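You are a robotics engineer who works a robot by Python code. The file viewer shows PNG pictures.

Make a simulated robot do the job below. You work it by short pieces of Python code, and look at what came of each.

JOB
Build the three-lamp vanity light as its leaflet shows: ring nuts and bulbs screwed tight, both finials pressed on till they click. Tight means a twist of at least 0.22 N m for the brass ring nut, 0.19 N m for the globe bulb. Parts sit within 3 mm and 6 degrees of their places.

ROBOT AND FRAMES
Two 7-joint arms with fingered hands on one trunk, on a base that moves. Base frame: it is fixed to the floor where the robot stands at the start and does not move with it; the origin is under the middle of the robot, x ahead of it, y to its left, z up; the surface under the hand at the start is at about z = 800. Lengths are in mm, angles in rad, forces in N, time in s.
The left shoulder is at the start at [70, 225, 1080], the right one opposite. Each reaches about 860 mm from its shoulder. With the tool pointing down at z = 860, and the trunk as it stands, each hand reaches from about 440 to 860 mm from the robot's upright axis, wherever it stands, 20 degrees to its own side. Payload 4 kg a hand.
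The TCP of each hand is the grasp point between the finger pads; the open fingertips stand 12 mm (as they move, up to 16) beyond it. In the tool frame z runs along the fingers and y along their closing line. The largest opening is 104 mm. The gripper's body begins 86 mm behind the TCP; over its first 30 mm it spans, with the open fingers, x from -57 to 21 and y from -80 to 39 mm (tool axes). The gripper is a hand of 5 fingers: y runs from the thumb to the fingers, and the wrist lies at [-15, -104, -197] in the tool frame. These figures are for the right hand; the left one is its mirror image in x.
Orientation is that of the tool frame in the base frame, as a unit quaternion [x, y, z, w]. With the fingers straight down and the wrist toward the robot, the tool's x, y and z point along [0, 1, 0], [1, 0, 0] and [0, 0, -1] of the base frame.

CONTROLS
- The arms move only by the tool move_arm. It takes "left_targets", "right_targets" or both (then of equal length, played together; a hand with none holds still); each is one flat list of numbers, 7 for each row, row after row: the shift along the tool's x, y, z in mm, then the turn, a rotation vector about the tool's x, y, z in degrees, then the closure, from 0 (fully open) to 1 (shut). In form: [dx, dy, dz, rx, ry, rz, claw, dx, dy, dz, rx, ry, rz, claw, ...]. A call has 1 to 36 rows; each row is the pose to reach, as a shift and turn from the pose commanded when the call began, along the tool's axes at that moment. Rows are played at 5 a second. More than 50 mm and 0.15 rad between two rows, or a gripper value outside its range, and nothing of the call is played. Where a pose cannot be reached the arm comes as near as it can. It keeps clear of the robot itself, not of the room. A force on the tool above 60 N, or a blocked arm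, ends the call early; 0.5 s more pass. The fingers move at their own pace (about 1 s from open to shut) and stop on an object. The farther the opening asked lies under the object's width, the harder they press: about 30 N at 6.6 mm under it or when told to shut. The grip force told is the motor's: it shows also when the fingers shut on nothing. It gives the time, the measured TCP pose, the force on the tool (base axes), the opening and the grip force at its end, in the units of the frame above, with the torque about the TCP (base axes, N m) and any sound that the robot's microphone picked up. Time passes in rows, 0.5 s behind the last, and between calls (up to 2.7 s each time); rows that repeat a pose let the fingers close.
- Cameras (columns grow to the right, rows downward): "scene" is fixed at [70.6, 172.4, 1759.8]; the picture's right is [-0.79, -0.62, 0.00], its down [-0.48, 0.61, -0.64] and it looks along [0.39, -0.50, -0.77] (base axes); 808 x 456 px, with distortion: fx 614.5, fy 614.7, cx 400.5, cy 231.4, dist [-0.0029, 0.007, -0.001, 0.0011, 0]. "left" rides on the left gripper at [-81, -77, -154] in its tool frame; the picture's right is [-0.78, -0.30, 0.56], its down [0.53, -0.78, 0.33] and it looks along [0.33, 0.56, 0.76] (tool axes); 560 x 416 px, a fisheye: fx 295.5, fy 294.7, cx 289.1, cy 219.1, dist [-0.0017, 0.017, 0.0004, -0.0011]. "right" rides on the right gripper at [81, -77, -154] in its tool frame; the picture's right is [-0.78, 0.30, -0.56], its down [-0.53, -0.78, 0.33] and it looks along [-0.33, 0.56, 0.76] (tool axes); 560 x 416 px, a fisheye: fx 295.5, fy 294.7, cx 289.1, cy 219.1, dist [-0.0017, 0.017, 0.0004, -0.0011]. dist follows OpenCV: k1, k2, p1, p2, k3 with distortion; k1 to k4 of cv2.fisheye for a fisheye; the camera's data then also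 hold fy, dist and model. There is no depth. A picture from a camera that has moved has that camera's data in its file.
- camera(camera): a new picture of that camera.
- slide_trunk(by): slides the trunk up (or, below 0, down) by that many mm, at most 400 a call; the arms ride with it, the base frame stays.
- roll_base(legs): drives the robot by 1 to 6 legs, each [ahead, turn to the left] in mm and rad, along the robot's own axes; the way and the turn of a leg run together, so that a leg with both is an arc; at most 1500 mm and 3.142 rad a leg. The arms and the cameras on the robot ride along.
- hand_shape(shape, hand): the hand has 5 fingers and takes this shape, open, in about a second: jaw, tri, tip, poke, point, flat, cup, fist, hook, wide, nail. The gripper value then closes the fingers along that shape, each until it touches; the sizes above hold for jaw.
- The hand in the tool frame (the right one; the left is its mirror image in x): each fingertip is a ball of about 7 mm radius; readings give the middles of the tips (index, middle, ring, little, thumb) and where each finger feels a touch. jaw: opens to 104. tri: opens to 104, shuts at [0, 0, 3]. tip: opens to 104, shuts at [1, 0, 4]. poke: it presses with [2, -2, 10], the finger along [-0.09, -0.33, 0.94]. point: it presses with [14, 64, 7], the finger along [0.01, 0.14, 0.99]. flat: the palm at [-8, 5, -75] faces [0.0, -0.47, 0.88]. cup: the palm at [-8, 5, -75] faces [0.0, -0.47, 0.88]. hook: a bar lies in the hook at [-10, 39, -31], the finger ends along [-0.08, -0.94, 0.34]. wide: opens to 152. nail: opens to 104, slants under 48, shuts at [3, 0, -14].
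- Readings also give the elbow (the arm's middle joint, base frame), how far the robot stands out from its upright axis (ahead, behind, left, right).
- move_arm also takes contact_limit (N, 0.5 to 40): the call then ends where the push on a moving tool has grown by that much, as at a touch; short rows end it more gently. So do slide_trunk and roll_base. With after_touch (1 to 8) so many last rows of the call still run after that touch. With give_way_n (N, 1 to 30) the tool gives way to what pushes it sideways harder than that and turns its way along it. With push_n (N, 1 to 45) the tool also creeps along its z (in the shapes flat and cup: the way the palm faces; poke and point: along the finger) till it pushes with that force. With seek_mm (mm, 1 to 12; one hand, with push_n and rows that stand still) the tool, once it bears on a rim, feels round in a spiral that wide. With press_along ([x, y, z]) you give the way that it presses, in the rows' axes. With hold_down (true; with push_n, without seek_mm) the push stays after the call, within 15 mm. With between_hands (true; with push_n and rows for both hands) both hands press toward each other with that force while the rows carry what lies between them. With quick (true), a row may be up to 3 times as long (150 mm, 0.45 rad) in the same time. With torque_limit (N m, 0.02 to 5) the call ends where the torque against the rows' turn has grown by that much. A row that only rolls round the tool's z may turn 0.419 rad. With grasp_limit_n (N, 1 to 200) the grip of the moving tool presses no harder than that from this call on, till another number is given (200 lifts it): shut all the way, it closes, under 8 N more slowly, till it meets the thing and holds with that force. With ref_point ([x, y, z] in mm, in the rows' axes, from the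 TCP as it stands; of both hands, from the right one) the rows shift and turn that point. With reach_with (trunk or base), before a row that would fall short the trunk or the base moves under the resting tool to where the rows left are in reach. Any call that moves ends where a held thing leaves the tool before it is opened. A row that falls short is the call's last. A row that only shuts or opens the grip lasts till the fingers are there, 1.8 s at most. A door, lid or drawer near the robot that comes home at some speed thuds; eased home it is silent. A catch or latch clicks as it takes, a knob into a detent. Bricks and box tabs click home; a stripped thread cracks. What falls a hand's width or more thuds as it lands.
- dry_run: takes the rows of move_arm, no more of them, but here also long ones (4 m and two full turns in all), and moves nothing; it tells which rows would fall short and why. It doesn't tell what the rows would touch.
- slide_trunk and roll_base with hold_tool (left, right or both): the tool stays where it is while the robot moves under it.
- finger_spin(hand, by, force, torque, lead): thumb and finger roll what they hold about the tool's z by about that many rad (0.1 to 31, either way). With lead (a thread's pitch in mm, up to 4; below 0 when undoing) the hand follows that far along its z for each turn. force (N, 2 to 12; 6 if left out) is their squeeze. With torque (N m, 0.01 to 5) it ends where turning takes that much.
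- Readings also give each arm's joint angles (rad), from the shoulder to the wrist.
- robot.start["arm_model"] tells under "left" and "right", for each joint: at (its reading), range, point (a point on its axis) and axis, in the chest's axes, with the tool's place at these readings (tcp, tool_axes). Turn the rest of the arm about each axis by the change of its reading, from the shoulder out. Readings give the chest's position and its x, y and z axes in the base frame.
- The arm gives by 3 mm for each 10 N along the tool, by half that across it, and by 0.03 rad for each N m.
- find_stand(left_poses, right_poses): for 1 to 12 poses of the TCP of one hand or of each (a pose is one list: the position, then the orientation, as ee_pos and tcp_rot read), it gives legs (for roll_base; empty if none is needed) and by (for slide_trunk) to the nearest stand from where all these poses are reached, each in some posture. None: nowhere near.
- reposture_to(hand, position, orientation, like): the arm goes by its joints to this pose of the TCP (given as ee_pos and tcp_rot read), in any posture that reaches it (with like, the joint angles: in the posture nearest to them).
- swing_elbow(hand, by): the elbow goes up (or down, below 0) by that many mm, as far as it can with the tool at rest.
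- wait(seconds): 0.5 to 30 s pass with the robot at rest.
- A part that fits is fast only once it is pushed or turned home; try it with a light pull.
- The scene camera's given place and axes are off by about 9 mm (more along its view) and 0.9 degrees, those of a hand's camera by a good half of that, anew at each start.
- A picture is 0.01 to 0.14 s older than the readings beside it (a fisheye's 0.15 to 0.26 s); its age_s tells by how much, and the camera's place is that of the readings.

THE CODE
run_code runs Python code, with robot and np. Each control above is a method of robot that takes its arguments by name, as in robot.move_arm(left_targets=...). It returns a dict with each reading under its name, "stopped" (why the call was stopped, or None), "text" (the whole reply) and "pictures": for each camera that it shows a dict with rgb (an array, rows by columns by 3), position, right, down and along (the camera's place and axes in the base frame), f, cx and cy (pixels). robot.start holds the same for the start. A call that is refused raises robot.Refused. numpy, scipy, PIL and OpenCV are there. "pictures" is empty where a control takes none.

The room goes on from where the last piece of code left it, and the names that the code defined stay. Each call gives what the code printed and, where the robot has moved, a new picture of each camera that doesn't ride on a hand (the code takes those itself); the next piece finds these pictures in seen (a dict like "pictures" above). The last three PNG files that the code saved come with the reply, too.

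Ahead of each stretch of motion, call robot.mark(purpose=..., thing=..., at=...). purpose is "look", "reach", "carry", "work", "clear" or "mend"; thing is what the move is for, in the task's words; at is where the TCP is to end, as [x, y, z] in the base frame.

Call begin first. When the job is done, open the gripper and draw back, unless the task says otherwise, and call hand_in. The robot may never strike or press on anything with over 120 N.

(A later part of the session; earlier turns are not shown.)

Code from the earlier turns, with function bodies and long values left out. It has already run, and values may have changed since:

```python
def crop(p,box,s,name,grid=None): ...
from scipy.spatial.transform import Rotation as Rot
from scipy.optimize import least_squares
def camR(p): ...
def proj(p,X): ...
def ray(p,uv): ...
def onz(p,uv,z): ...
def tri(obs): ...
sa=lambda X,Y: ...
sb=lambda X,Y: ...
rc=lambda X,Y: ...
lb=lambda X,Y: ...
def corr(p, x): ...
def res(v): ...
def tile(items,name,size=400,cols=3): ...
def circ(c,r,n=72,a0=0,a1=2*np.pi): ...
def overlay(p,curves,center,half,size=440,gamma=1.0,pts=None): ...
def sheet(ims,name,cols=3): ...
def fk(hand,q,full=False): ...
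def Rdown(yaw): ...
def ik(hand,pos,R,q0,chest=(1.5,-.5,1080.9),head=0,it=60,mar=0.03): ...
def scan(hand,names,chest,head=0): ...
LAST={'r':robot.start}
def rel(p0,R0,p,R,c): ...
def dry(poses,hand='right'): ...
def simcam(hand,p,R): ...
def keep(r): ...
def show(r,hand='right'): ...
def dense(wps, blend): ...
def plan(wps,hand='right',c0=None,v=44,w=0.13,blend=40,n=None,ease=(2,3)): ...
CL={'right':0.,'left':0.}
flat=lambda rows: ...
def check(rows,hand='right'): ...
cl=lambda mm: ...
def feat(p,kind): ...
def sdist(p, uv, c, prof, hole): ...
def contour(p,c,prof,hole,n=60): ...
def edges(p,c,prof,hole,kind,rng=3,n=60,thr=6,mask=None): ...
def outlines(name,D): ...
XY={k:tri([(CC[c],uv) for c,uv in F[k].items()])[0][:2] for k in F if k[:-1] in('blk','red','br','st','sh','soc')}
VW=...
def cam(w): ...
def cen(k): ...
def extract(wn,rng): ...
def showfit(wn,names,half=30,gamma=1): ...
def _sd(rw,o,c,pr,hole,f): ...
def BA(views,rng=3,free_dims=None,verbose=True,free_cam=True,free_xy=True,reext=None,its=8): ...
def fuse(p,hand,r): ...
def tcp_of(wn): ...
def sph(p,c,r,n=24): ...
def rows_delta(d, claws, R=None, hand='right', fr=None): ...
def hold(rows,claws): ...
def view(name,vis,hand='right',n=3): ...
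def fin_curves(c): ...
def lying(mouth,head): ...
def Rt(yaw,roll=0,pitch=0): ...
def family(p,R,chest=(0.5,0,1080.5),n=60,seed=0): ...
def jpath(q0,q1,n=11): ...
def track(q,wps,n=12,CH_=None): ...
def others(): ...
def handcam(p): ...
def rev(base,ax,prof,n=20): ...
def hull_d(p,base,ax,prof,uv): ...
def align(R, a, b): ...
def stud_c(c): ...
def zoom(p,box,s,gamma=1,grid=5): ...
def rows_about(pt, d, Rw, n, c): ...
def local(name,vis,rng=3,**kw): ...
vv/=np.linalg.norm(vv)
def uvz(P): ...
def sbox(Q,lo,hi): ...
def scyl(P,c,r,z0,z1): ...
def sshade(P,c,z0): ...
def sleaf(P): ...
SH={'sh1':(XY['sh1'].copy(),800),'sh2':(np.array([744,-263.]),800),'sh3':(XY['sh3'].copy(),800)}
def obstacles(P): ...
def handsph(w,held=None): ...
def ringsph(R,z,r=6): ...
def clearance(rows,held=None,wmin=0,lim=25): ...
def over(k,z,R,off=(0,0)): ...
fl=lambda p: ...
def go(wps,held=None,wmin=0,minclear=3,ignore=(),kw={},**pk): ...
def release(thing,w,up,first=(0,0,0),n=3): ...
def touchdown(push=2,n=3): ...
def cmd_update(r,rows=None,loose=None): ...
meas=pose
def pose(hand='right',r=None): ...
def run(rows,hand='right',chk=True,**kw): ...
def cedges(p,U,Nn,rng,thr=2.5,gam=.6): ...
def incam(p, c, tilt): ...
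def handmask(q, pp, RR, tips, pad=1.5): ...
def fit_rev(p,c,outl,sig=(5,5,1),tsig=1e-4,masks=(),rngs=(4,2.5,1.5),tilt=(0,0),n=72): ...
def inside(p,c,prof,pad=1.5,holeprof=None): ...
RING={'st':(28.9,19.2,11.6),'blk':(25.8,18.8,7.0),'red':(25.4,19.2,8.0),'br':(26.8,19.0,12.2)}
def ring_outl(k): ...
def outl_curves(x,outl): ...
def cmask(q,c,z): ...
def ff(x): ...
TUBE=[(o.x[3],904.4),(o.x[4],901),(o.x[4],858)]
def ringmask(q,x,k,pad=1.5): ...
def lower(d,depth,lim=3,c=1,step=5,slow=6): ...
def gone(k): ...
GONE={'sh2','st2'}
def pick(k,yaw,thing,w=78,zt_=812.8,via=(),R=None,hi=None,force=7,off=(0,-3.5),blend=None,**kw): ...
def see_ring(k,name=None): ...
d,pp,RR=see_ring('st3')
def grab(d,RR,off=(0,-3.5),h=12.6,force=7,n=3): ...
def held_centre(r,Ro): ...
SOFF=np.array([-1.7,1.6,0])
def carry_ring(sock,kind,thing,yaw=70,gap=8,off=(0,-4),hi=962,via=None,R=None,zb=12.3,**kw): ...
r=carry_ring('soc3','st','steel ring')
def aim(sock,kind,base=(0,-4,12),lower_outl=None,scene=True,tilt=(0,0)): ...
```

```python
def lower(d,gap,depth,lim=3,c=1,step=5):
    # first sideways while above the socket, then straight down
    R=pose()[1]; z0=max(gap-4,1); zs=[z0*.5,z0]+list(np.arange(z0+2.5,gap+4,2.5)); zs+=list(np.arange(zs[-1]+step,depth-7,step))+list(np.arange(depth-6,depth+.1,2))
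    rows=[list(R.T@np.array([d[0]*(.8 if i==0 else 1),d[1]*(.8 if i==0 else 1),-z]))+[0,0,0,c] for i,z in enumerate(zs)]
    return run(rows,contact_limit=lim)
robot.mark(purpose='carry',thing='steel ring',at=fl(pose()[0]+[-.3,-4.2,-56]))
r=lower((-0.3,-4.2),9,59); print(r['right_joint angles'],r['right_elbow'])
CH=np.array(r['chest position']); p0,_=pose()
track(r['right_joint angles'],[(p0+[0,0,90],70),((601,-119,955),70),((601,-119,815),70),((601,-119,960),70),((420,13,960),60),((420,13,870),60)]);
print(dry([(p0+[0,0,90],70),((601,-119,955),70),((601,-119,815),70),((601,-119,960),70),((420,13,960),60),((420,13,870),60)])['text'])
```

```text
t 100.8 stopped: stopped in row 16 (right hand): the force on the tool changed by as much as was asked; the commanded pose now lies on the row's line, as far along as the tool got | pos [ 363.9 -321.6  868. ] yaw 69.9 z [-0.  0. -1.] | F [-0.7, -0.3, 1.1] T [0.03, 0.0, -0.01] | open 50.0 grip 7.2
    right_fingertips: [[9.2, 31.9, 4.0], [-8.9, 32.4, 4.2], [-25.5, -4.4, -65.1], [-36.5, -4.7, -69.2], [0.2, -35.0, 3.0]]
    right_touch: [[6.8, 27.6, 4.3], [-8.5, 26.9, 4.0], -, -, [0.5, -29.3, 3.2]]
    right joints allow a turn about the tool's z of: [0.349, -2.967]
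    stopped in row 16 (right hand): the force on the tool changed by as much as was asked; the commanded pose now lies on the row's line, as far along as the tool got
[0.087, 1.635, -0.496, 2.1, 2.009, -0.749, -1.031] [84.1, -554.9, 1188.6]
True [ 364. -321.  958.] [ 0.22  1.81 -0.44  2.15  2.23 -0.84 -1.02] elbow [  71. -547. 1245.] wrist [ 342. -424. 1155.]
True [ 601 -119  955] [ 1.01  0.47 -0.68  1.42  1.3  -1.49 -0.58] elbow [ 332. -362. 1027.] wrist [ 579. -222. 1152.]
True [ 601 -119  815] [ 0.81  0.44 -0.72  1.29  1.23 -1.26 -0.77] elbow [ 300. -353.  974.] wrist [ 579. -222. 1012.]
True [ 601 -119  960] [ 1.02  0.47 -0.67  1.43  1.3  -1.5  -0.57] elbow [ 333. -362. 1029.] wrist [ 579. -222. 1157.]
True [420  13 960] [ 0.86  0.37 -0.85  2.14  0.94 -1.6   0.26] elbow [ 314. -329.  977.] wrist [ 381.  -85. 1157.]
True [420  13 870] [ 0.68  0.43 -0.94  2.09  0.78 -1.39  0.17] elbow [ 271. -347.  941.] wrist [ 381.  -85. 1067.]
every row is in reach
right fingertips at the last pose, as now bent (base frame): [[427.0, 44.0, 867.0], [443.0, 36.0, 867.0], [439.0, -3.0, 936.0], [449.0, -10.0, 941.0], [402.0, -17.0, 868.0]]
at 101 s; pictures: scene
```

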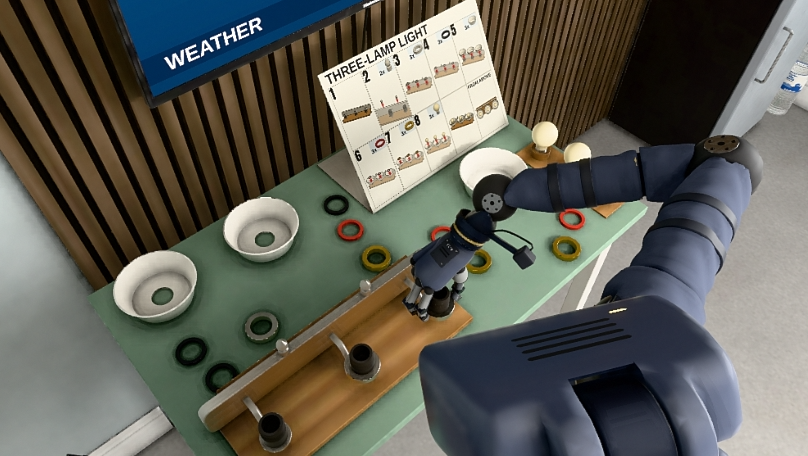

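```python
def arm_clear(rows,lim=45):
    p0,R0_=pose(); q=np.array(LAST['r']['right_joint angles'],float); CH_=np.array(LAST['r']['chest position']); best={}; low=None
    for i,rw in enumerate(rows):
        p=p0+R0_@rw[:3]; R=R0_@Rot.from_rotvec(np.radians(rw[3:6])).as_matrix()
        q,ok=ik('right',p,R,q,CH_,it=8); pts_=fk('right',q,True)[2]+CH_
        u=np.linspace(0,1,8)[:,None]; P_=np.vstack([pts_[3]+(pts_[5]-pts_[3])*u,pts_[1]+(pts_[3]-pts_[1])*u[4:]]); rad=np.r_[np.linspace(58,45,8),[60]*4]
        for k,d in obstacles(P_).items():
            d=(d-rad).min()
            if d<best.get(k,(lim,))[0]: best[k]=(round(float(d),1),i+1)
    return best,q,pts_[3]
def go(wps,held=None,wmin=0,minclear=3,ignore=(),kw={},dry_only=False,**pk):
    rows=plan(wps,**pk); c=clearance(rows,held,wmin); ca,qe,el=arm_clear(rows)
    print(len(rows),'rows; clearance',{k:(float(a[0]),a[1],a[2]) for k,a in c.items()},'arm',ca,'elbow to',el.round(),qe)
    bad=[k for k,a in c.items() if a[0]<minclear and k not in ignore]+[k for k,a in ca.items() if a[0]<15]
    if dry_only: print(check(rows)); return rows
    if bad: raise RuntimeError(f'too close: {bad}')
    r=run(rows,**kw); print('   q',r['right_joint angles'],'elbow',r['right_elbow']); return r
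release('steel ring',76,62)
p0,_=pose()
pick('st1',70,'steel ring',via=[(p0+[8,8,30],70,cl(78))],blend=[25,60],off=(0,-2))
```

```text
t 102.8 stopped: None | pos [ 363.5 -320.9  932.1] yaw 69.9 z [-0.  0. -1.] | F [0.9, -0.1, 0.7] T [0.0, -0.02, 0.02] | open 75.8 grip 0.0
    right_fingertips: [[9.3, 45.2, 3.8], [-8.5, 45.2, 3.8], [-24.8, -7.9, -55.0], [-35.7, -8.2, -61.4], [0.8, -46.2, 3.1]]
    right joints allow a turn about the tool's z of: [0.698, -2.793]
13 rows; clearance {'fin2': (23.0, 6, [0.0, -46.0, 3.0])} arm {'soc3': (26.1, 13), 'fin2': (28.7, 13)} elbow to [ 304. -358.  982.] [ 0.84  0.46 -0.78  1.3   1.27 -1.23 -0.75]
t 105.8 stopped: None | pos [ 600.6 -116.7  818. ] yaw 70.0 z [ 0. -0. -1.] | F [-0.6, 0.8, -0.3] T [-0.01, 0.02, 0.02] | open 77.9 grip 0.1
    right_fingertips: [[7.4, 45.3, 3.8], [-8.7, 46.3, 3.8], [-24.8, -7.9, -55.0], [-35.7, -8.2, -61.4], [0.3, -46.6, 3.1]]
    right joints allow a turn about the tool's z of: [2.618, -1.222]
   q [0.838, 0.459, -0.768, 1.307, 1.255, -1.241, -0.744] elbow [301.4, -358.4, 977.3]
at 106 s; pictures: scene
```

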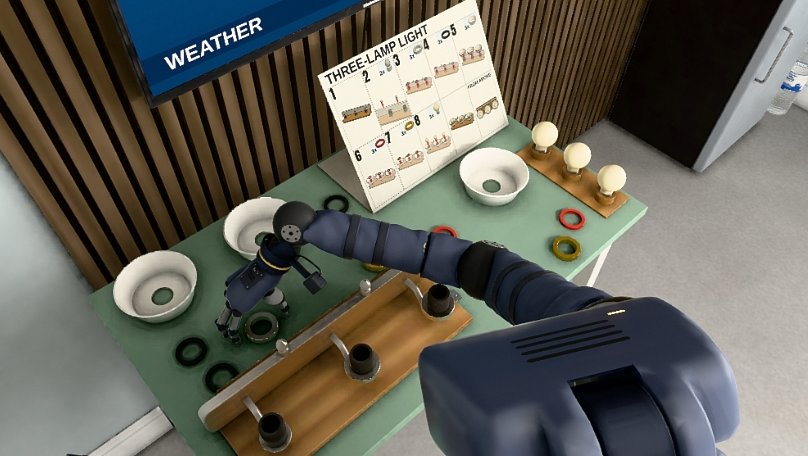

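```python
d,pp,RR=see_ring('st1')
```

```text
ring at [ 599.1  -118.67  799.09] map [ 600.86 -118.77] in tool [ 1.78 -2.35 19.39] res 0.23 tcp [ 601.55 -117.08  818.49]
at 106 s; pictures: a.png
```

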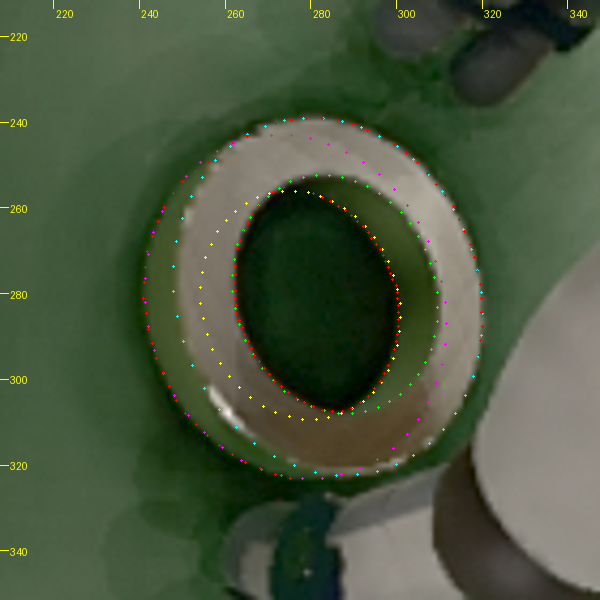

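```python
d[2]=800-(pp[2]+pose()[0][2])/2
r=grab(d,RR,off=(0,-2),h=12.5); GONE.add('st1'); assert r['right_opening']>45
hc_=held_centre(r,28.9); print(hc_)
r=carry_ring('soc1','st','steel ring',off=(0,hc_[1]),zb=11.5)
```

```text
t 108.3 stopped: None | pos [ 600.9 -116.9  811.7] yaw 70.0 z [ 0. -0. -1.] | F [0.1, 0.0, 0.3] T [0.04, 0.01, 0.0] | open 50.5 grip 6.9
    right_fingertips: [[8.9, 32.1, 3.6], [-9.1, 32.5, 4.3], [-25.1, -7.0, -59.9], [-36.2, -8.4, -67.8], [0.1, -33.8, 2.7]]
    right_touch: [[8.0, 27.1, 3.8], [-7.5, 27.0, 4.0], -, -, [-0.5, -29.7, 2.8]]
    right joints allow a turn about the tool's z of: [2.793, -1.222]
[ 0.26 -0.8 ]
12 rows; clearance {'soc1': (6.6, 12, [-20.0, -11.0, 7.0])} arm {'soc3': (22.0, 12), 'fin2': (35.0, 1)} elbow to [ 304. -344.  973.] [ 0.83  0.42 -0.91  2.08  1.02 -1.46  0.06]
t 111.2 stopped: None | pos [418.8  15.7 923.8] yaw 70.0 z [ 0. -0. -1.] | F [-0.6, 0.4, 0.1] T [-0.02, -0.01, 0.0] | open 50.5 grip 6.8
    right_fingertips: [[8.9, 32.1, 3.6], [-9.1, 32.5, 4.3], [-25.3, -3.7, -65.9], [-37.0, -4.7, -70.9], [0.1, -35.7, 2.7]]
    right_touch: [[7.7, 27.6, 3.9], [-6.8, 26.9, 4.2], -, -, [-0.2, -29.8, 2.7]]
    right joints allow a turn about the tool's z of: [1.047, -3.316]
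   q [0.827, 0.421, -0.915, 2.084, 1.011, -1.456, 0.061] elbow [305.2, -344.9, 977.2]
at 111 s; pictures: scene
```

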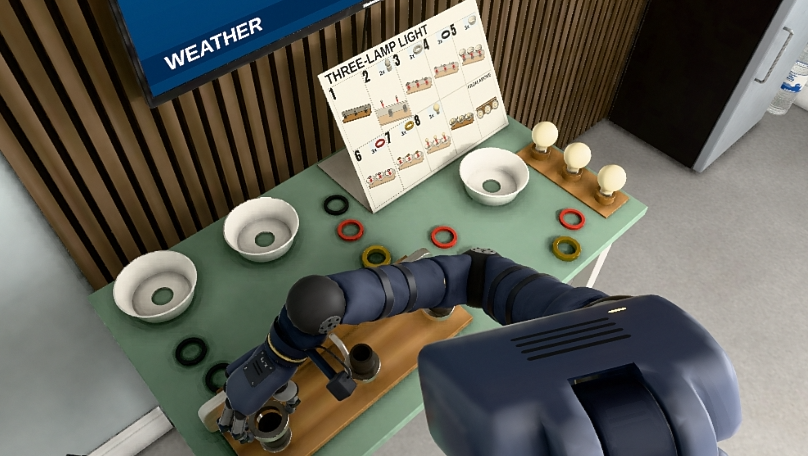

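```python
A=aim('soc1','st',base=(0,hc_[1],11.5))
```

```text
tcp [419.1   16.43 923.91] ring [418.53  16.16 913.26] tilt [-0.12  2.32] res 0.15 in tool [ 0.46 -0.46 10.64]
  socket-ring by tube [ 0.85 -0.42] along 0.6 across -0.7 res 0.14 n 22
  socket-ring by hole [1.32 1.65] along 1.8 across 1.0 res 0.26 n 13
  socket-ring by map [ 0.08 -1.05] along -0.3 across -1.0 res 0.00 n 0
  socket-ring by scene [ 0.55 -1.25] along 0.0 across -1.4 res 0.13 n 110
at 111 s; pictures: a.png
```

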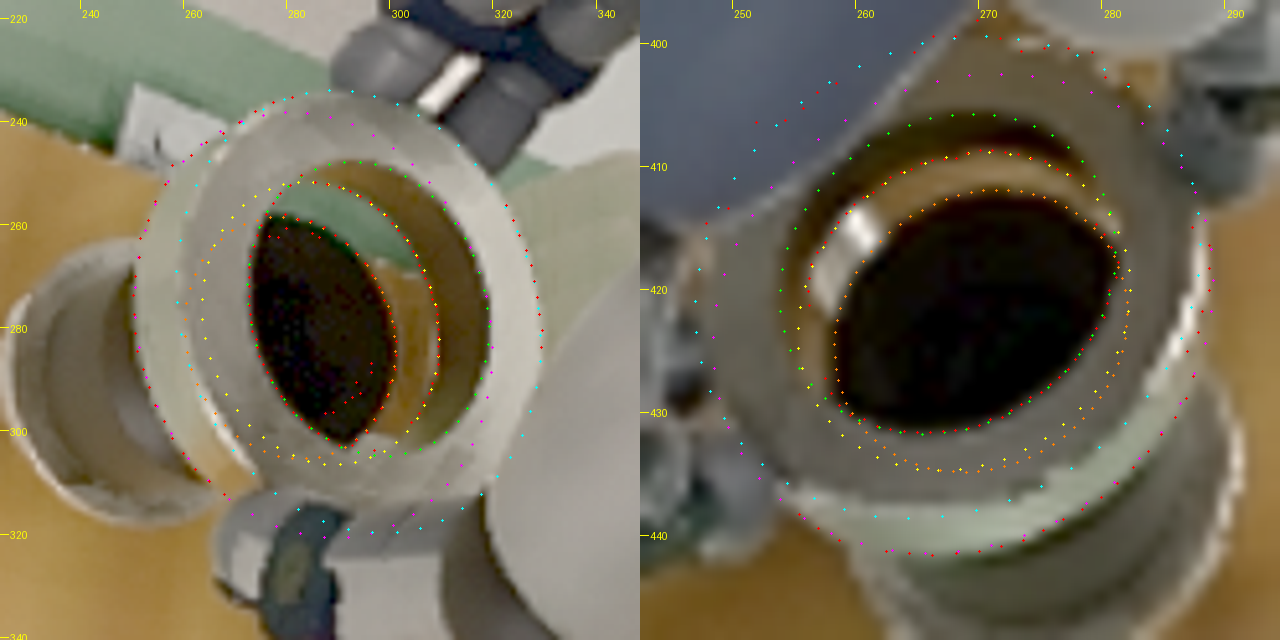

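```python
robot.mark(purpose='carry',thing='steel ring',at=fl(pose()[0]+[.6,-.8,-56]))
r=lower((0.6,-0.8),8.5,59); print(r['right_elbow'])
assert meas('right',r)[0][2]<872
release('steel ring',76,62)
p0,_=pose()
pick('blk2',70,'black ring',w=72,via=[(p0+[10,0,22],70,cl(72))],blend=[20,50],off=(0,-1.5),hi=945,dry_only=True);
```

```text
t 115.0 stopped: stopped in row 16 (right hand): the force on the tool changed by as much as was asked; the commanded pose now lies on the row's line, as far along as the tool got | pos [419.   15.8 869.5] yaw 70.0 z [ 0. -0. -1.] | F [-0.5, -1.0, 1.0] T [-0.01, 0.01, 0.02] | open 51.2 grip 6.8
    right_fingertips: [[8.9, 32.1, 3.6], [-8.6, 31.9, 3.1], [-25.3, -3.7, -65.9], [-37.0, -4.7, -70.9], [0.1, -35.7, 2.7]]
    right_touch: [[6.8, 26.7, 2.9], [-8.4, 27.1, 4.0], -, -, [0.5, -28.9, 3.5]]
    right joints allow a turn about the tool's z of: [1.222, -3.316]
    stopped in row 16 (right hand): the force on the tool changed by as much as was asked; the commanded pose now lies on the row's line, as far along as the tool got
[282.4, -352.6, 952.0]
t 117.0 stopped: None | pos [418.1  13.8 930.8] yaw 70.0 z [ 0. -0. -1.] | F [0.3, 0.1, 0.1] T [-0.02, -0.03, 0.03] | open 76.8 grip 0.1
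    right_fingertips: [[8.9, 45.5, 4.0], [-8.5, 45.3, 4.8], [-25.6, -7.0, -57.0], [-37.3, -8.5, -62.2], [-0.4, -46.2, 2.9]]
    right joints allow a turn about the tool's z of: [1.047, -3.316]
9 rows; clearance {'bar': (17.6, 9, [2.0, -45.0, -60.0]), 'board': (15.6, 9, [0.0, -43.0, 3.0])} arm {'soc3': (15.5, 9), 'fin2': (28.6, 9)} elbow to [ 322. -307.  975.] [ 0.86  0.3  -0.9   1.34  1.12 -1.17 -0.52]
(True, 'every row is in reach')
at 117 s; pictures: scene
```

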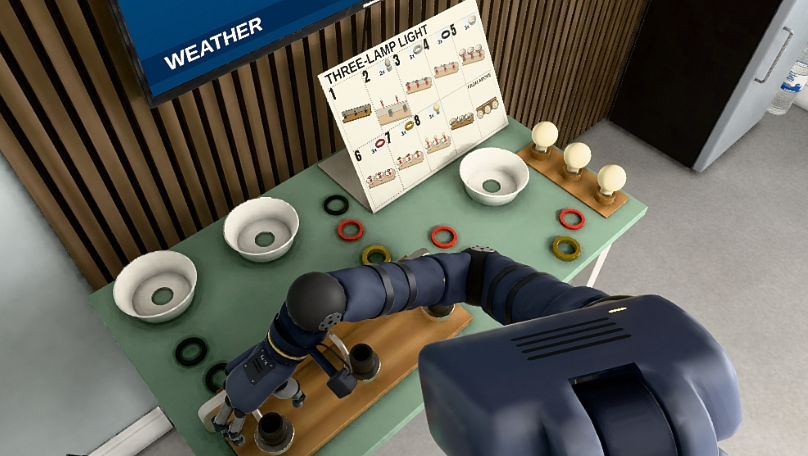

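```python
robot.mark(purpose='reach',thing='black ring',at=fl(over('blk2',813,70)))
r=keep(robot.swing_elbow(hand='right',by=70)); cmd_update(r,[[0]*7]); show(r); print(r['right_elbow'],r['right_joint angles'])
p0,_=pose()
pick('blk2',70,'black ring',w=72,via=[(p0+[10,0,22],70,cl(72))],blend=[20,50],off=(0,-1.5),hi=945);
```

```text
t 118.0 stopped: None | pos [418.3  13.6 930.5] yaw 70.1 z [ 0. -0. -1.] | F [0.1, -0.1, 0.5] T [0.03, 0.01, 0.01] | open 76.8 grip 0.1
    right_fingertips: [[8.9, 45.5, 4.0], [-8.5, 45.3, 4.8], [-25.6, -7.0, -57.0], [-37.3, -8.5, -62.2], [-0.4, -46.2, 2.9]]
[334.1, -382.3, 1051.4] [1.114, 0.555, -1.22, 2.087, 1.14, -1.208, 0.209]
9 rows; clearance {'bar': (17.6, 9, [2.0, -45.0, -60.0]), 'board': (15.6, 9, [0.0, -43.0, 3.0])} arm {} elbow to [ 343. -334. 1022.] [ 1.04  0.39 -1.22  1.33  1.33 -0.98 -0.45]
t 120.2 stopped: None | pos [581.4  -6.2 818.5] yaw 70.0 z [-0.  0. -1.] | F [0.4, 0.3, 0.7] T [0.03, 0.03, 0.05] | open 72.7 grip 0.1
    right_fingertips: [[8.8, 43.1, 4.4], [-10.1, 42.9, 3.6], [-25.6, -7.1, -55.6], [-37.1, -7.8, -62.0], [0.0, -44.6, 3.0]]
    right joints allow a turn about the tool's z of: [2.967, -1.047]
   q [1.033, 0.384, -1.204, 1.332, 1.321, -0.99, -0.449] elbow [342.4, -330.1, 1019.0]
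at 120 s; pictures: scene
```

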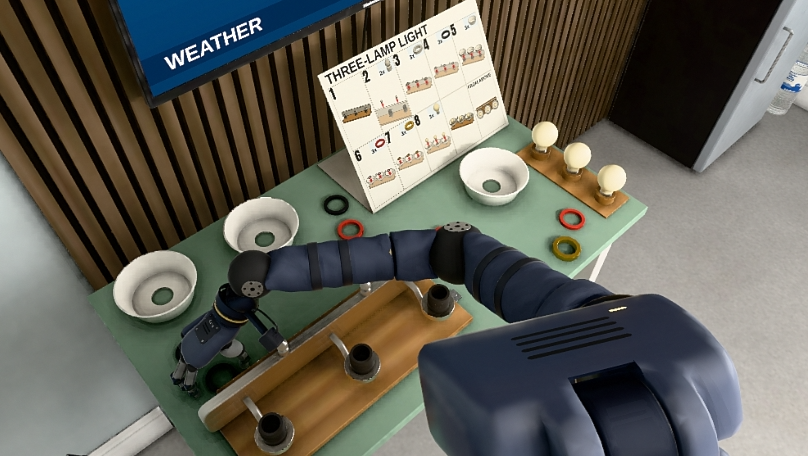

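```python
d,pp,RR=see_ring('blk2')
```

```text
ring at [582.19  -6.32 801.03] map [580.88  -9.3 ] in tool [-0.73 -0.04 17.23] res 0.32 tcp [581.54  -6.03 818.26]
at 120 s; pictures: a.png
```

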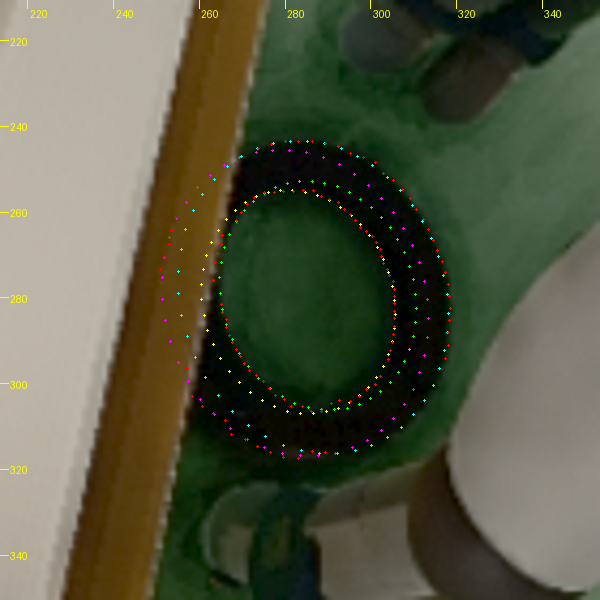

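```python
def grab_low(d,pp,RR,off=(0,-1),force=6,push=2.5,z=812.3):
    R=pose()[1]; dz=z-(pp[2]+pose()[0][2])/2
    dd=np.r_[d[:2]-(RR@np.array([off[0],off[1],0]))[:2],dz]
    run(rows_delta(dd,[CL['right']]*2,fr=[.7,1]))
    dn_=[float(x) for x in R.T@np.array([0,0,-1.])]
    return run([[0,0,0,0,0,0,CL['right']]]*2+[[0,0,0,0,0,0,1]]*3,push_n=push,press_along=dn_,grasp_limit_n=force)
r=grab_low(d,pp,RR); GONE.add('blk2')
```

```text
t 121.1 stopped: None | pos [582.5  -6.2 812.7] yaw 70.0 z [-0.  0. -1.] | F [0.5, 0.1, 2.8] T [0.07, -0.02, 0.04] | open 72.7 grip 0.0
    right_fingertips: [[8.8, 43.1, 4.4], [-8.4, 43.0, 3.7], [-25.6, -7.1, -55.6], [-37.1, -7.8, -62.0], [0.0, -44.6, 3.0]]
    right_touch: [-, [-11.9, 42.8, 12.4], -, -, -]
    right joints allow a turn about the tool's z of: [2.967, -1.047]
t 123.0 stopped: None | pos [582.6  -5.7 813.1] yaw 70.0 z [-0.  0. -1.] | F [0.6, 1.2, 3.3] T [0.05, 0.0, 0.03] | open 46.9 grip 6.2
    right_fingertips: [[9.4, 28.6, 4.3], [-8.1, 29.0, 3.3], [-25.6, -7.1, -55.6], [-37.1, -7.8, -62.0], [0.3, -33.6, 2.9]]
    right_touch: [[12.0, 28.0, 9.6], [-10.1, 25.6, 9.1], -, -, [0.4, -27.0, 3.6]]
    right joints allow a turn about the tool's z of: [2.967, -1.047]
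at 123 s; pictures: scene
```

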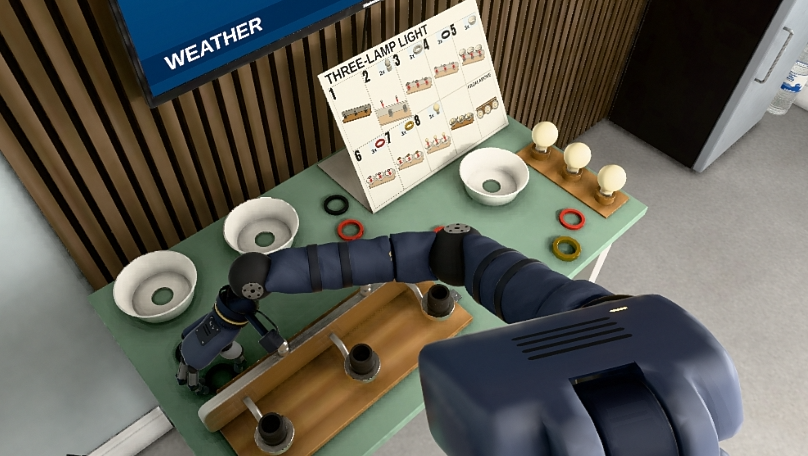

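```python
r=carry_ring('soc1','blk','black ring',off=(0,-1.7),zb=12,ease=(5,3),hi=950,minclear=2)
```

```text
12 rows; clearance {'bar': (17.8, 1, [2.0, -45.0, -60.0]), 'board': (7.8, 1, [20.0, 0.0, 7.0]), 'soc1': (6.9, 12, [-20.0, 0.0, 7.0])} arm {} elbow to [ 332. -381. 1047.] [ 1.1   0.55 -1.22  2.08  1.13 -1.2   0.2 ]
t 125.9 stopped: None | pos [419.9  17.2 923.2] yaw 70.0 z [-0. -0. -1.] | F [0.0, -0.3, -0.3] T [-0.02, 0.01, -0.02] | open 44.9 grip 6.1
    right_fingertips: [[8.5, 28.4, 4.4], [-8.1, 29.0, 3.3], [-24.6, -3.7, -65.8], [-37.1, -5.4, -71.3], [-0.5, -32.3, 2.5]]
    right_touch: [[8.2, 23.1, 4.5], [-6.2, 24.1, 3.9], -, -, [1.4, -26.5, 3.6]]
    right joints allow a turn about the tool's z of: [2.443, -3.316]
   q [1.077, 0.543, -1.208, 2.073, 1.121, -1.21, 0.192] elbow [330.7, -381.1, 1040.8]
at 126 s; pictures: scene
```

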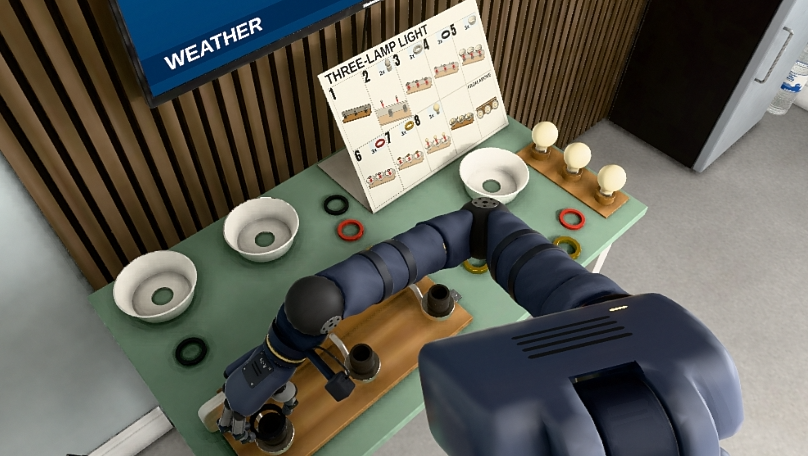

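```python
RING['blk']=(25.6,19.0,7.6)
A=aim('soc1','blk',base=(0,-1.7,11.5),lower_outl=872)
```

```text
tcp [420.19  17.59 923.32] ring [420.15  17.45 912.95] tilt [ 0.78 -0.53] res 0.16 in tool [-0.02 -0.13 10.37]
  socket-ring by tube [-0.46 -2.81] along -1.5 across -2.4 res 0.28 n 39
  socket-ring by hole [-0.8  -2.88] along -1.9 across -2.4 res 0.49 n 32
  socket-ring by map [-1.54 -2.34] along -2.3 across -1.6 res 0.00 n 0
  socket-ring by scene [-0.64 -2.94] along -1.7 across -2.5 res 0.25 n 113
at 126 s; pictures: a.png
```

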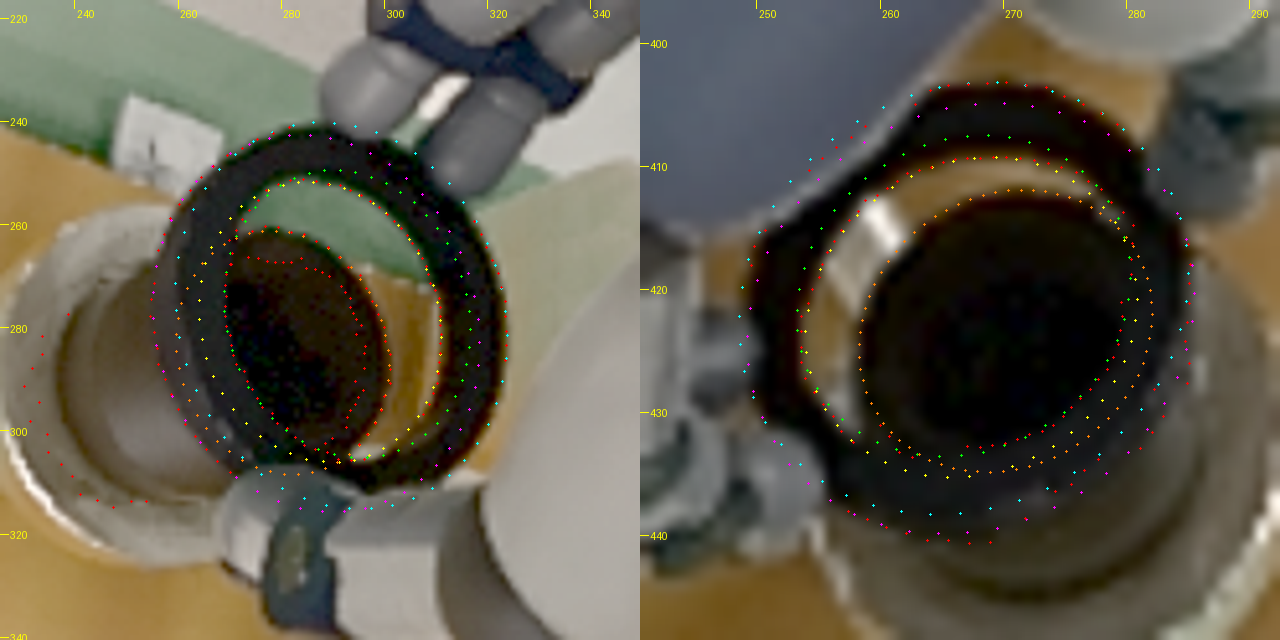

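```python
robot.mark(purpose='carry',thing='black ring',at=fl(pose()[0]+[-.6,-2.8,-44]))
r=lower((-0.6,-2.8),8.5,47)
assert meas('right',r)[0][2]<884
release('black ring',72,52)
p0,_=pose()
pick('blk1',62,'black ring',w=72,via=[(p0+[10,0,20],70,cl(72))],blend=[20,55],off=(0,-1),hi=940);
```

```text
t 129.2 stopped: stopped in row 14 (right hand): the force on the tool changed by as much as was asked; the commanded pose now lies on the row's line, as far along as the tool got | pos [419.2  14.  881.7] yaw 70.0 z [-0. -0. -1.] | F [0.0, -0.2, 0.8] T [-0.01, 0.03, 0.0] | open 44.9 grip 6.4
    right_fingertips: [[8.9, 29.6, 4.0], [-8.1, 29.0, 3.3], [-24.6, -3.7, -65.8], [-37.1, -5.4, -71.3], [0.6, -31.7, 3.2]]
    right_touch: [[7.2, 22.7, 4.2], [-6.2, 23.0, 3.6], -, -, [2.2, -25.5, 4.2]]
    right joints allow a turn about the tool's z of: [1.396, -3.316]
    stopped in row 14 (right hand): the force on the tool changed by as much as was asked; the commanded pose now lies on the row's line, as far along as the tool got
t 131.4 stopped: None | pos [418.   14.  933.8] yaw 70.0 z [-0. -0. -1.] | F [-0.9, 0.7, 0.1] T [0.0, -0.05, -0.03] | open 72.5 grip 0.1
    right_fingertips: [[8.6, 42.4, 4.5], [-7.6, 43.4, 4.4], [-24.9, -7.2, -55.6], [-36.5, -8.2, -61.4], [-0.3, -44.2, 2.9]]
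    right joints allow a turn about the tool's z of: [2.443, -3.316]
11 rows; clearance {'sh1': (19.1, 11, [-42.0, 12.0, -50.0])} arm {} elbow to [ 365. -274. 1036.] [ 1.11  0.2  -1.14  0.92  1.35 -0.97 -0.57]
t 134.1 stopped: None | pos [661.3  -5.7 816.9] yaw 62.2 z [ 0.01 -0.   -1.  ] | F [0.1, 0.7, 0.6] T [0.0, 0.02, 0.01] | open 72.5 grip 0.0
    right_fingertips: [[8.6, 42.4, 4.5], [-7.6, 43.4, 4.4], [-24.9, -7.2, -55.6], [-36.5, -8.2, -61.4], [-0.3, -44.2, 2.9]]
    right joints allow a turn about the tool's z of: [2.094, -0.524]
   q [1.093, 0.202, -1.121, 0.927, 1.325, -0.972, -0.565] elbow [364.6, -277.4, 1033.0]
at 134 s; pictures: scene
```

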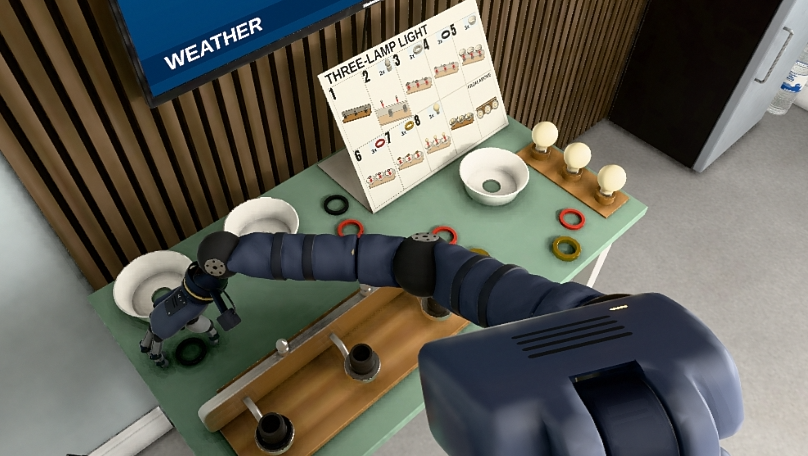

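```python
d,pp,RR=see_ring('blk1')
```

```text
ring at [661.68  -7.39 800.97] map [661.84  -8.65] in tool [-0.69 -1.61 16.32] res 0.21 tcp [661.74  -5.65 817.29]
at 134 s; pictures: a.png
```

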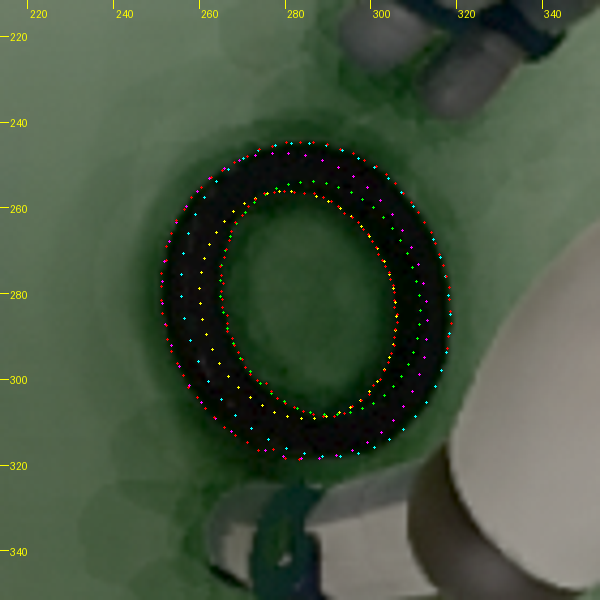

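```python
r=grab_low(d,pp,RR); GONE.add('blk1'); assert r['right_opening']>40
r=carry_ring('soc2','blk','black ring',off=(0,-0.7),zb=11.5,ease=(5,3),hi=962)
```

```text
t 134.8 stopped: None | pos [662.9  -6.8 812.2] yaw 62.1 z [ 0.01  0.   -1.  ] | F [0.0, 0.0, 0.6] T [0.03, -0.01, 0.0] | open 72.4 grip 0.0
    right_fingertips: [[8.6, 42.4, 4.5], [-7.6, 43.4, 4.4], [-24.9, -7.2, -55.6], [-36.5, -8.2, -61.4], [-0.3, -44.2, 2.9]]
    right_touch: [-, [-13.0, 42.3, 12.1], -, -, -]
    right joints allow a turn about the tool's z of: [2.094, -0.349]
t 136.5 stopped: None | pos [661.8  -7.4 812.4] yaw 62.3 z [ 0. -0. -1.] | F [-0.5, -0.4, 2.2] T [-0.05, 0.04, -0.04] | open 47.3 grip 0.0
    right_fingertips: [[9.5, 28.6, 4.5], [-9.3, 29.2, 3.3], [-24.9, -7.2, -55.6], [-36.5, -8.2, -61.4], [-0.2, -34.0, 3.0]]
    right_touch: [[6.7, 25.5, 7.7], [-12.0, 26.8, 11.3], -, -, [3.2, -34.9, 9.7]]
    right joints allow a turn about the tool's z of: [2.094, -0.349]
16 rows; clearance {'sh1': (17.1, 1, [-42.0, 12.0, -50.0]), 'soc2': (6.4, 16, [-20.0, 0.0, 7.0])} arm {} elbow to [ 200. -513. 1080.] [ 0.87  1.11 -0.98  2.27  1.43 -1.08 -0.19]
t 140.2 stopped: None | pos [ 390.3 -151.6  922.2] yaw 70.1 z [-0.01 -0.   -1.  ] | F [0.7, 0.0, -0.1] T [-0.01, -0.01, 0.01] | open 44.0 grip 5.7
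    right_fingertips: [[9.0, 27.2, 3.2], [-9.4, 27.4, 4.7], [-24.7, -4.1, -65.4], [-36.8, -4.5, -69.8], [1.1, -32.8, 3.5]]
    right_touch: [[8.0, 21.2, 3.7], [-7.0, 23.1, 4.0], -, -, [1.2, -28.2, 4.3]]
    right joints allow a turn about the tool's z of: [0.698, -3.316]
   q [0.864, 1.108, -0.974, 2.271, 1.429, -1.084, -0.192] elbow [201.6, -512.2, 1080.5]
at 140 s; pictures: scene
```

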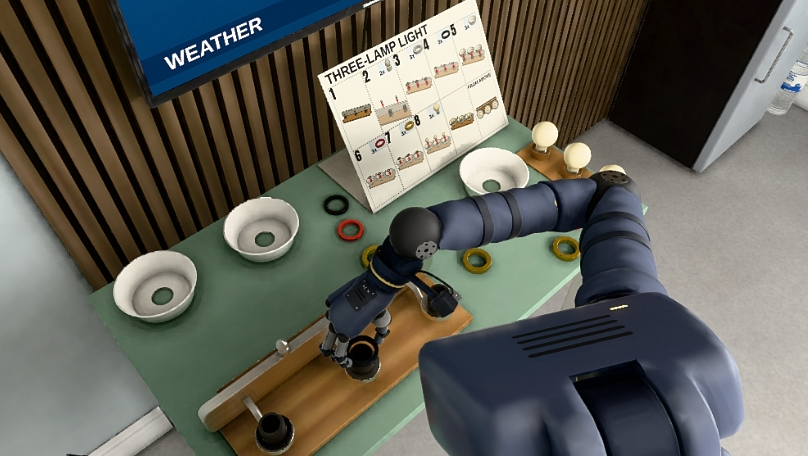

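```python
A=aim('soc2','blk',base=(0,-0.7,11.5),lower_outl=872)
```

```text
tcp [ 390.41 -151.34  922.5 ] ring [ 389.34 -152.05  911.57] tilt [ 1.16 -0.05] res 0.21 in tool [ 0.69 -1.01 10.94]
  socket-ring by tube [ 1.17 -0.52] along 0.9 across -0.9 res 0.16 n 34
  socket-ring by hole [1.25 0.42] along 1.3 across -0.1 res 0.51 n 36
  socket-ring by map [ 1.26 -0.59] along 0.9 across -1.0 res 0.00 n 0
  socket-ring by scene [ 1.88 -0.72] along 1.5 across -1.4 res 0.21 n 110
at 140 s; pictures: a.png
```

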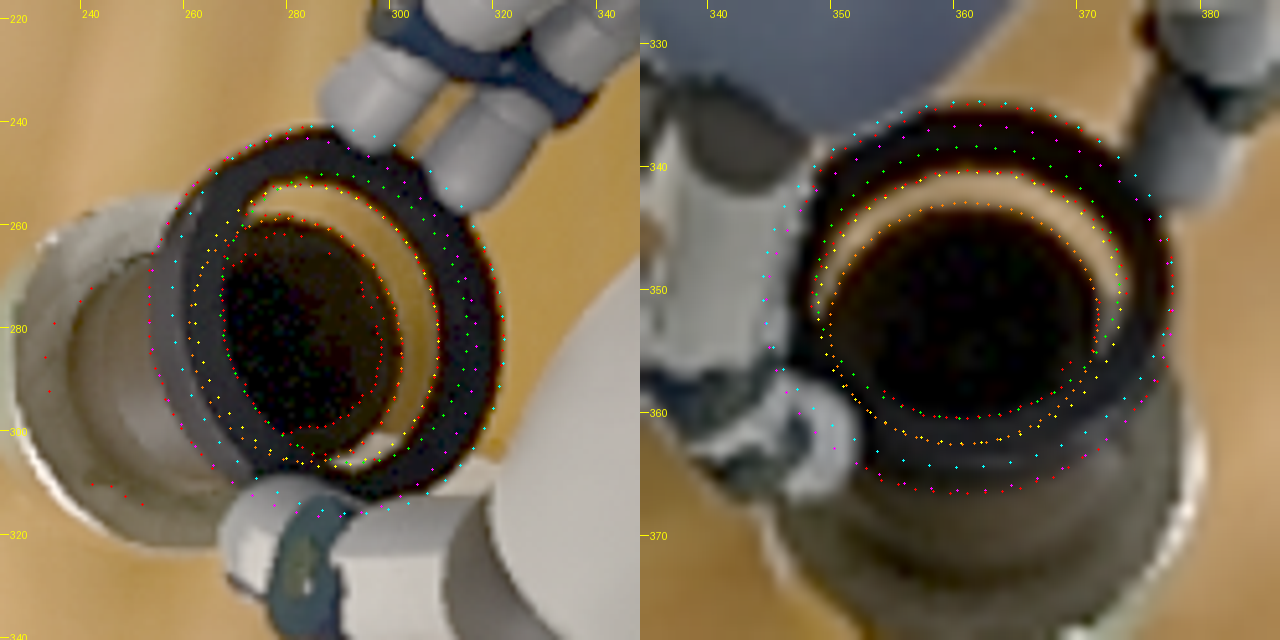

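```python
robot.mark(purpose='carry',thing='black ring',at=fl(pose()[0]+[1.3,-.5,-42]))
r=lower((1.3,-0.5),7,45.5)
assert meas('right',r)[0][2]<884
release('black ring',72,52)
print(uvz(cen('blk3')),uvz(cen('red1')))
CH=np.array(LAST['r']['chest position'])
for yaw in range(-100,61,15):
    out=[]
    for roll,pitch in ((0,0),(-8,0),(-15,0)):
        R=Rt(yaw,roll,pitch); p=np.r_[XY['blk3'],813]; S=handsph(66); o_=obstacles(S[:,:3]@R.T+p); dl=o_['leaf']-S[:,3]; ds=o_['sh2']-S[:,3]
        q_,ok=ik('right',p,R,(1.1,.6,-1.1,1.1,1.2,-1.3,0.3),CH)
        out.append(f'{dl.min():5.0f} {S[dl.argmin(),:3].round().astype(int).tolist()} sh {ds.min():3.0f} {"ok" if ok else "--"} {q_[5]:.1f}')
    print(yaw,' | '.join(out))
```

```text
t 143.7 stopped: stopped in row 14 (right hand): the force on the tool changed by as much as was asked; the commanded pose now lies on the row's line, as far along as the tool got | pos [ 391.8 -152.   881.5] yaw 70.1 z [-0.01 -0.   -1.  ] | F [-0.4, 1.0, 0.8] T [-0.05, 0.02, -0.04] | open 44.0 grip 6.0
    right_fingertips: [[9.0, 27.2, 3.2], [-8.5, 26.9, 2.4], [-24.7, -4.1, -65.4], [-36.8, -4.5, -69.8], [0.0, -33.3, 2.5]]
    right_touch: [[8.6, 22.6, 4.0], [-6.8, 22.1, 3.1], -, -, [0.8, -28.2, 4.1]]
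    right joints allow a turn about the tool's z of: [1.571, -3.316]
    stopped in row 14 (right hand): the force on the tool changed by as much as was asked; the commanded pose now lies on the row's line, as far along as the tool got
t 145.7 stopped: None | pos [ 393.  -152.2  933.8] yaw 70.1 z [-0.01 -0.   -1.  ] | F [0.1, 0.1, 0.3] T [0.03, -0.01, -0.01] | open 73.3 grip 0.1
    right_fingertips: [[9.4, 42.9, 4.0], [-8.6, 43.2, 3.5], [-24.9, -7.3, -56.2], [-36.4, -7.9, -62.3], [-0.1, -45.1, 2.9]]
    right joints allow a turn about the tool's z of: [0.698, -3.316]
[[ 342.36 -212.32  800.04]] [[ 269.72 -191.59  800.04]]
-100     2 [-9, 26, -88] sh  34 -- -1.4 |     3 [-18, 24, -101] sh  32 -- -1.7 |     5 [-18, 24, -101] sh  31 -- -1.8
-85     0 [-18, 24, -101] sh  37 ok -1.4 |    -1 [-44, 25, -80] sh  33 -- -1.5 |    -1 [-44, 25, -80] sh  29 -- -1.6
-70    -7 [-44, 25, -80] sh  43 ok -1.4 |    -9 [-44, 25, -80] sh  37 ok -1.4 |    -4 [-44, 25, -80] sh  32 -- -1.3
-55   -15 [-44, 25, -80] sh  52 ok -1.3 |   -10 [-44, 25, -80] sh  44 ok -1.3 |    -1 [-44, 25, -80] sh  38 ok -1.3
-40   -14 [-42, 24, -101] sh  62 ok -1.1 |    -7 [-42, 24, -101] sh  54 ok -1.2 |     5 [-42, 24, -101] sh  47 ok -1.3
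-25    -6 [-42, -5, -101] sh  73 ok -1.0 |     0 [-42, 24, -101] sh  65 ok -1.0 |    11 [-42, 24, -101] sh  58 ok -1.1
-10   -15 [-42, -5, -101] sh  72 ok -0.8 |    -0 [-42, -5, -101] sh  66 ok -0.9 |    13 [-42, -5, -101] sh  59 ok -1.0
5    -9 [-42, -5, -101] sh  60 ok -0.8 |    -1 [-42, -5, -101] sh  54 ok -0.8 |    12 [-42, -5, -101] sh  49 ok -0.8
20   -12 [-42, -35, -101] sh  49 ok -0.9 |    -3 [-42, -35, -101] sh  44 ok -0.8 |     8 [-42, -35, -101] sh  39 ok -0.8
35   -10 [-42, -35, -101] sh  40 ok -1.0 |   -13 [-42, -35, -101] sh  36 ok -0.9 |    -1 [-42, -35, -101] sh  32 ok -0.8
50   -20 [-42, -65, -101] sh  34 -- -1.2 |   -11 [2, -45, -60] sh  32 ok -1.1 |    -9 [-42, -35, -101] sh  30 ok -0.9
at 146 s; pictures: scene
```

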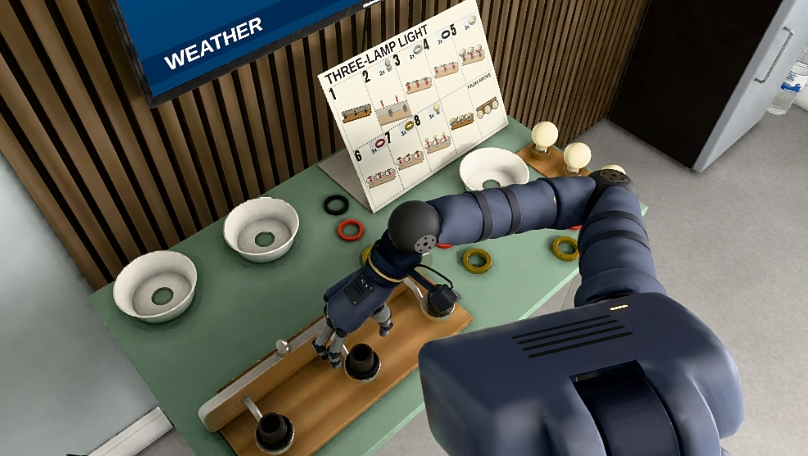

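```python
best=[]
C3=np.r_[XY['blk3'],800]
for yaw in range(-20,56,10):
  for roll in (-15,-20,-25):
    for pitch in (0,5,10):
      for w in (30,45,60,72):
        R=Rt(yaw,roll,pitch); it=np.array([9,w/2+7,3.8]); nails=np.array([[13,w/2+7,12.4],[-5,w/2+7,12.4],[4,-w/2-8,11]])
        p=C3+5*vv-R@it; p[2]=800.8-(nails@R.T)[:,2].min()
        S=handsph(w); m_=[]
        for s_ in (0,17,35):
            P_=S[:,:3]@R.T+p+s_*vv; o_=obstacles(P_)
            m_+=[(o_['leaf']-S[:,3]).min(),(o_['sh2']-S[:,3]).min(),(scyl(P_,XY['red1'],25.5,800,808)-S[:,3]).min()+6]
        th=R@np.array([0,-w/2-7,3])+p; m_.append(np.linalg.norm(th[:2]-C3[:2])-25.6-9+8)
        best.append((round(min(m_),1),yaw,roll,pitch,w,round((R@it+p)[2],1)))
best.sort(reverse=True); print([b for b in best if b[-1]<810.8][:14])
for dv in (25,30,35):
    for yaw in (20,30,40):
        R=Rt(yaw); S=handsph(68); P_=S[:,:3]@R.T+C3+[0,0,813-800]+dv*vv; o_=obstacles(P_)
        print(dv,yaw,[round(float((a-S[:,3]).min()),1) for a in (o_['leaf'],o_['sh2'],scyl(P_,XY['red1'],25.5,800,808))])
qs,ql=others(); x_,E_,m_=fit_rev(qs,np.r_[SH['sh2'][0],800],[([(73.1,46.8),(55,1)],False)],sig=(10,10,.01),rngs=(8,5,3,1.5)); print(x_,m_)
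```

```text
[(np.float64(17.2), -20, -25, 10, 72, np.float64(810.2)), (np.float64(15.3), -20, -25, 10, 60, np.float64(810.2)), (np.float64(14.7), -10, -25, 10, 72, np.float64(810.2)), (np.float64(14.4), -10, -25, 10, 60, np.float64(810.2)), (np.float64(14.2), 20, -20, 10, 30, np.float64(810.1)), (np.float64(13.4), 20, -20, 5, 30, np.float64(810.2)), (np.float64(13.4), 20, -25, 5, 30, np.float64(810.3)), (np.float64(13.0), 10, -25, 10, 45, np.float64(810.2)), (np.float64(13.0), 0, -25, 10, 45, np.float64(810.2)), (np.float64(13.0), -10, -25, 10, 45, np.float64(810.2)), (np.float64(13.0), -20, -25, 10, 45, np.float64(810.2)), (np.float64(12.8), 10, -25, 10, 30, np.float64(810.2)), (np.float64(12.7), 0, -25, 10, 60, np.float64(810.2)), (np.float64(12.6), 10, -20, 10, 45, np.float64(810.1))]
25 20 [-1.3, 24.7, 5.8]
25 30 [-2.5, 18.5, 12.0]
25 40 [-11.2, 13.6, 18.8]
30 20 [3.6, 19.9, 4.2]
30 30 [0.3, 13.8, 9.9]
30 40 [-11.2, 9.0, 16.5]
35 20 [8.6, 15.2, 3.1]
35 30 [0.7, 9.2, 8.3]
35 40 [-11.1, 4.4, 14.6]
[ 745.04 -263.21  800.     -0.      0.  ] 0.13663313981435485
at 146 s; pictures: none, as the robot has not moved
```

```python
SH['sh2']=(x_[:2].copy(),800); XY['sh2n']=x_[:2].copy()
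best=[]
for yaw in range(-45,-9,5):
  for roll in (-18,-22,-26):
    for pitch in (0,5,10):
      for w in (45,60,66):
        R=Rt(yaw,roll,pitch); it=np.array([9,w/2+7,3.8]); nails=np.array([[13,w/2+7,12.4],[-5,w/2+7,12.4],[4,-w/2-8,11]])
        p=C3+5*vv-R@it; p[2]=800.8-(nails@R.T)[:,2].min()
        S=handsph(w); m_=[]
        for s_ in (0,20,40):
            P_=S[:,:3]@R.T+p+s_*vv; o_=obstacles(P_)
            m_+=[(o_['leaf']-S[:,3]).min(),(o_['sh2']-S[:,3]).min(),(scyl(P_,XY['red1'],25.5,800,808)-S[:,3]).min()+8]
        best.append((round(float(min(m_)),1),yaw,roll,pitch,w,round(float((R@it+p)[2]),1),np.round(m_[:3]).tolist()))
best.sort(reverse=True); print(*[b for b in best if b[5]<810.8][:10],sep='\n')
for dv in (30,35):
    for yaw in (-45,-35,-25,-15):
        R=Rt(yaw); S=handsph(66); P_=S[:,:3]@R.T+C3+[0,0,13]+dv*vv; o_=obstacles(P_)
        print(dv,yaw,[round(float((a-S[:,3]).min()),1) for a in (o_['leaf'],o_['sh2'],scyl(P_,XY['red1'],25.5,800,808))])
```

```text
(18.4, -45, -22, 10, 66, 810.2, [19.0, 40.0, 18.0])
(18.3, -25, -26, 10, 66, 810.2, [21.0, 52.0, 18.0])
(18.3, -30, -26, 10, 66, 810.2, [23.0, 51.0, 18.0])
(18.3, -35, -26, 10, 66, 810.2, [24.0, 46.0, 18.0])
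(18.3, -40, -26, 10, 66, 810.2, [24.0, 40.0, 18.0])
(18.3, -45, -26, 10, 66, 810.2, [25.0, 35.0, 19.0])
(18.1, -40, -22, 10, 66, 810.2, [18.0, 45.0, 18.0])
(17.6, -35, -22, 10, 66, 810.2, [18.0, 51.0, 18.0])
(17.5, -20, -26, 10, 66, 810.2, [19.0, 51.0, 18.0])
(17.5, -45, -26, 10, 60, 810.2, [23.0, 35.0, 17.0])
30 -45 [8.8, 34.4, 17.2]
30 -35 [9.2, 41.3, 10.8]
30 -25 [12.7, 48.4, 5.2]
30 -15 [15.9, 46.8, 1.1]
35 -45 [13.6, 30.6, 20.5]
35 -35 [14.2, 37.4, 13.9]
35 -25 [17.3, 44.4, 7.9]
35 -15 [20.9, 42.0, 3.2]
at 146 s; pictures: none, as the robot has not moved
```

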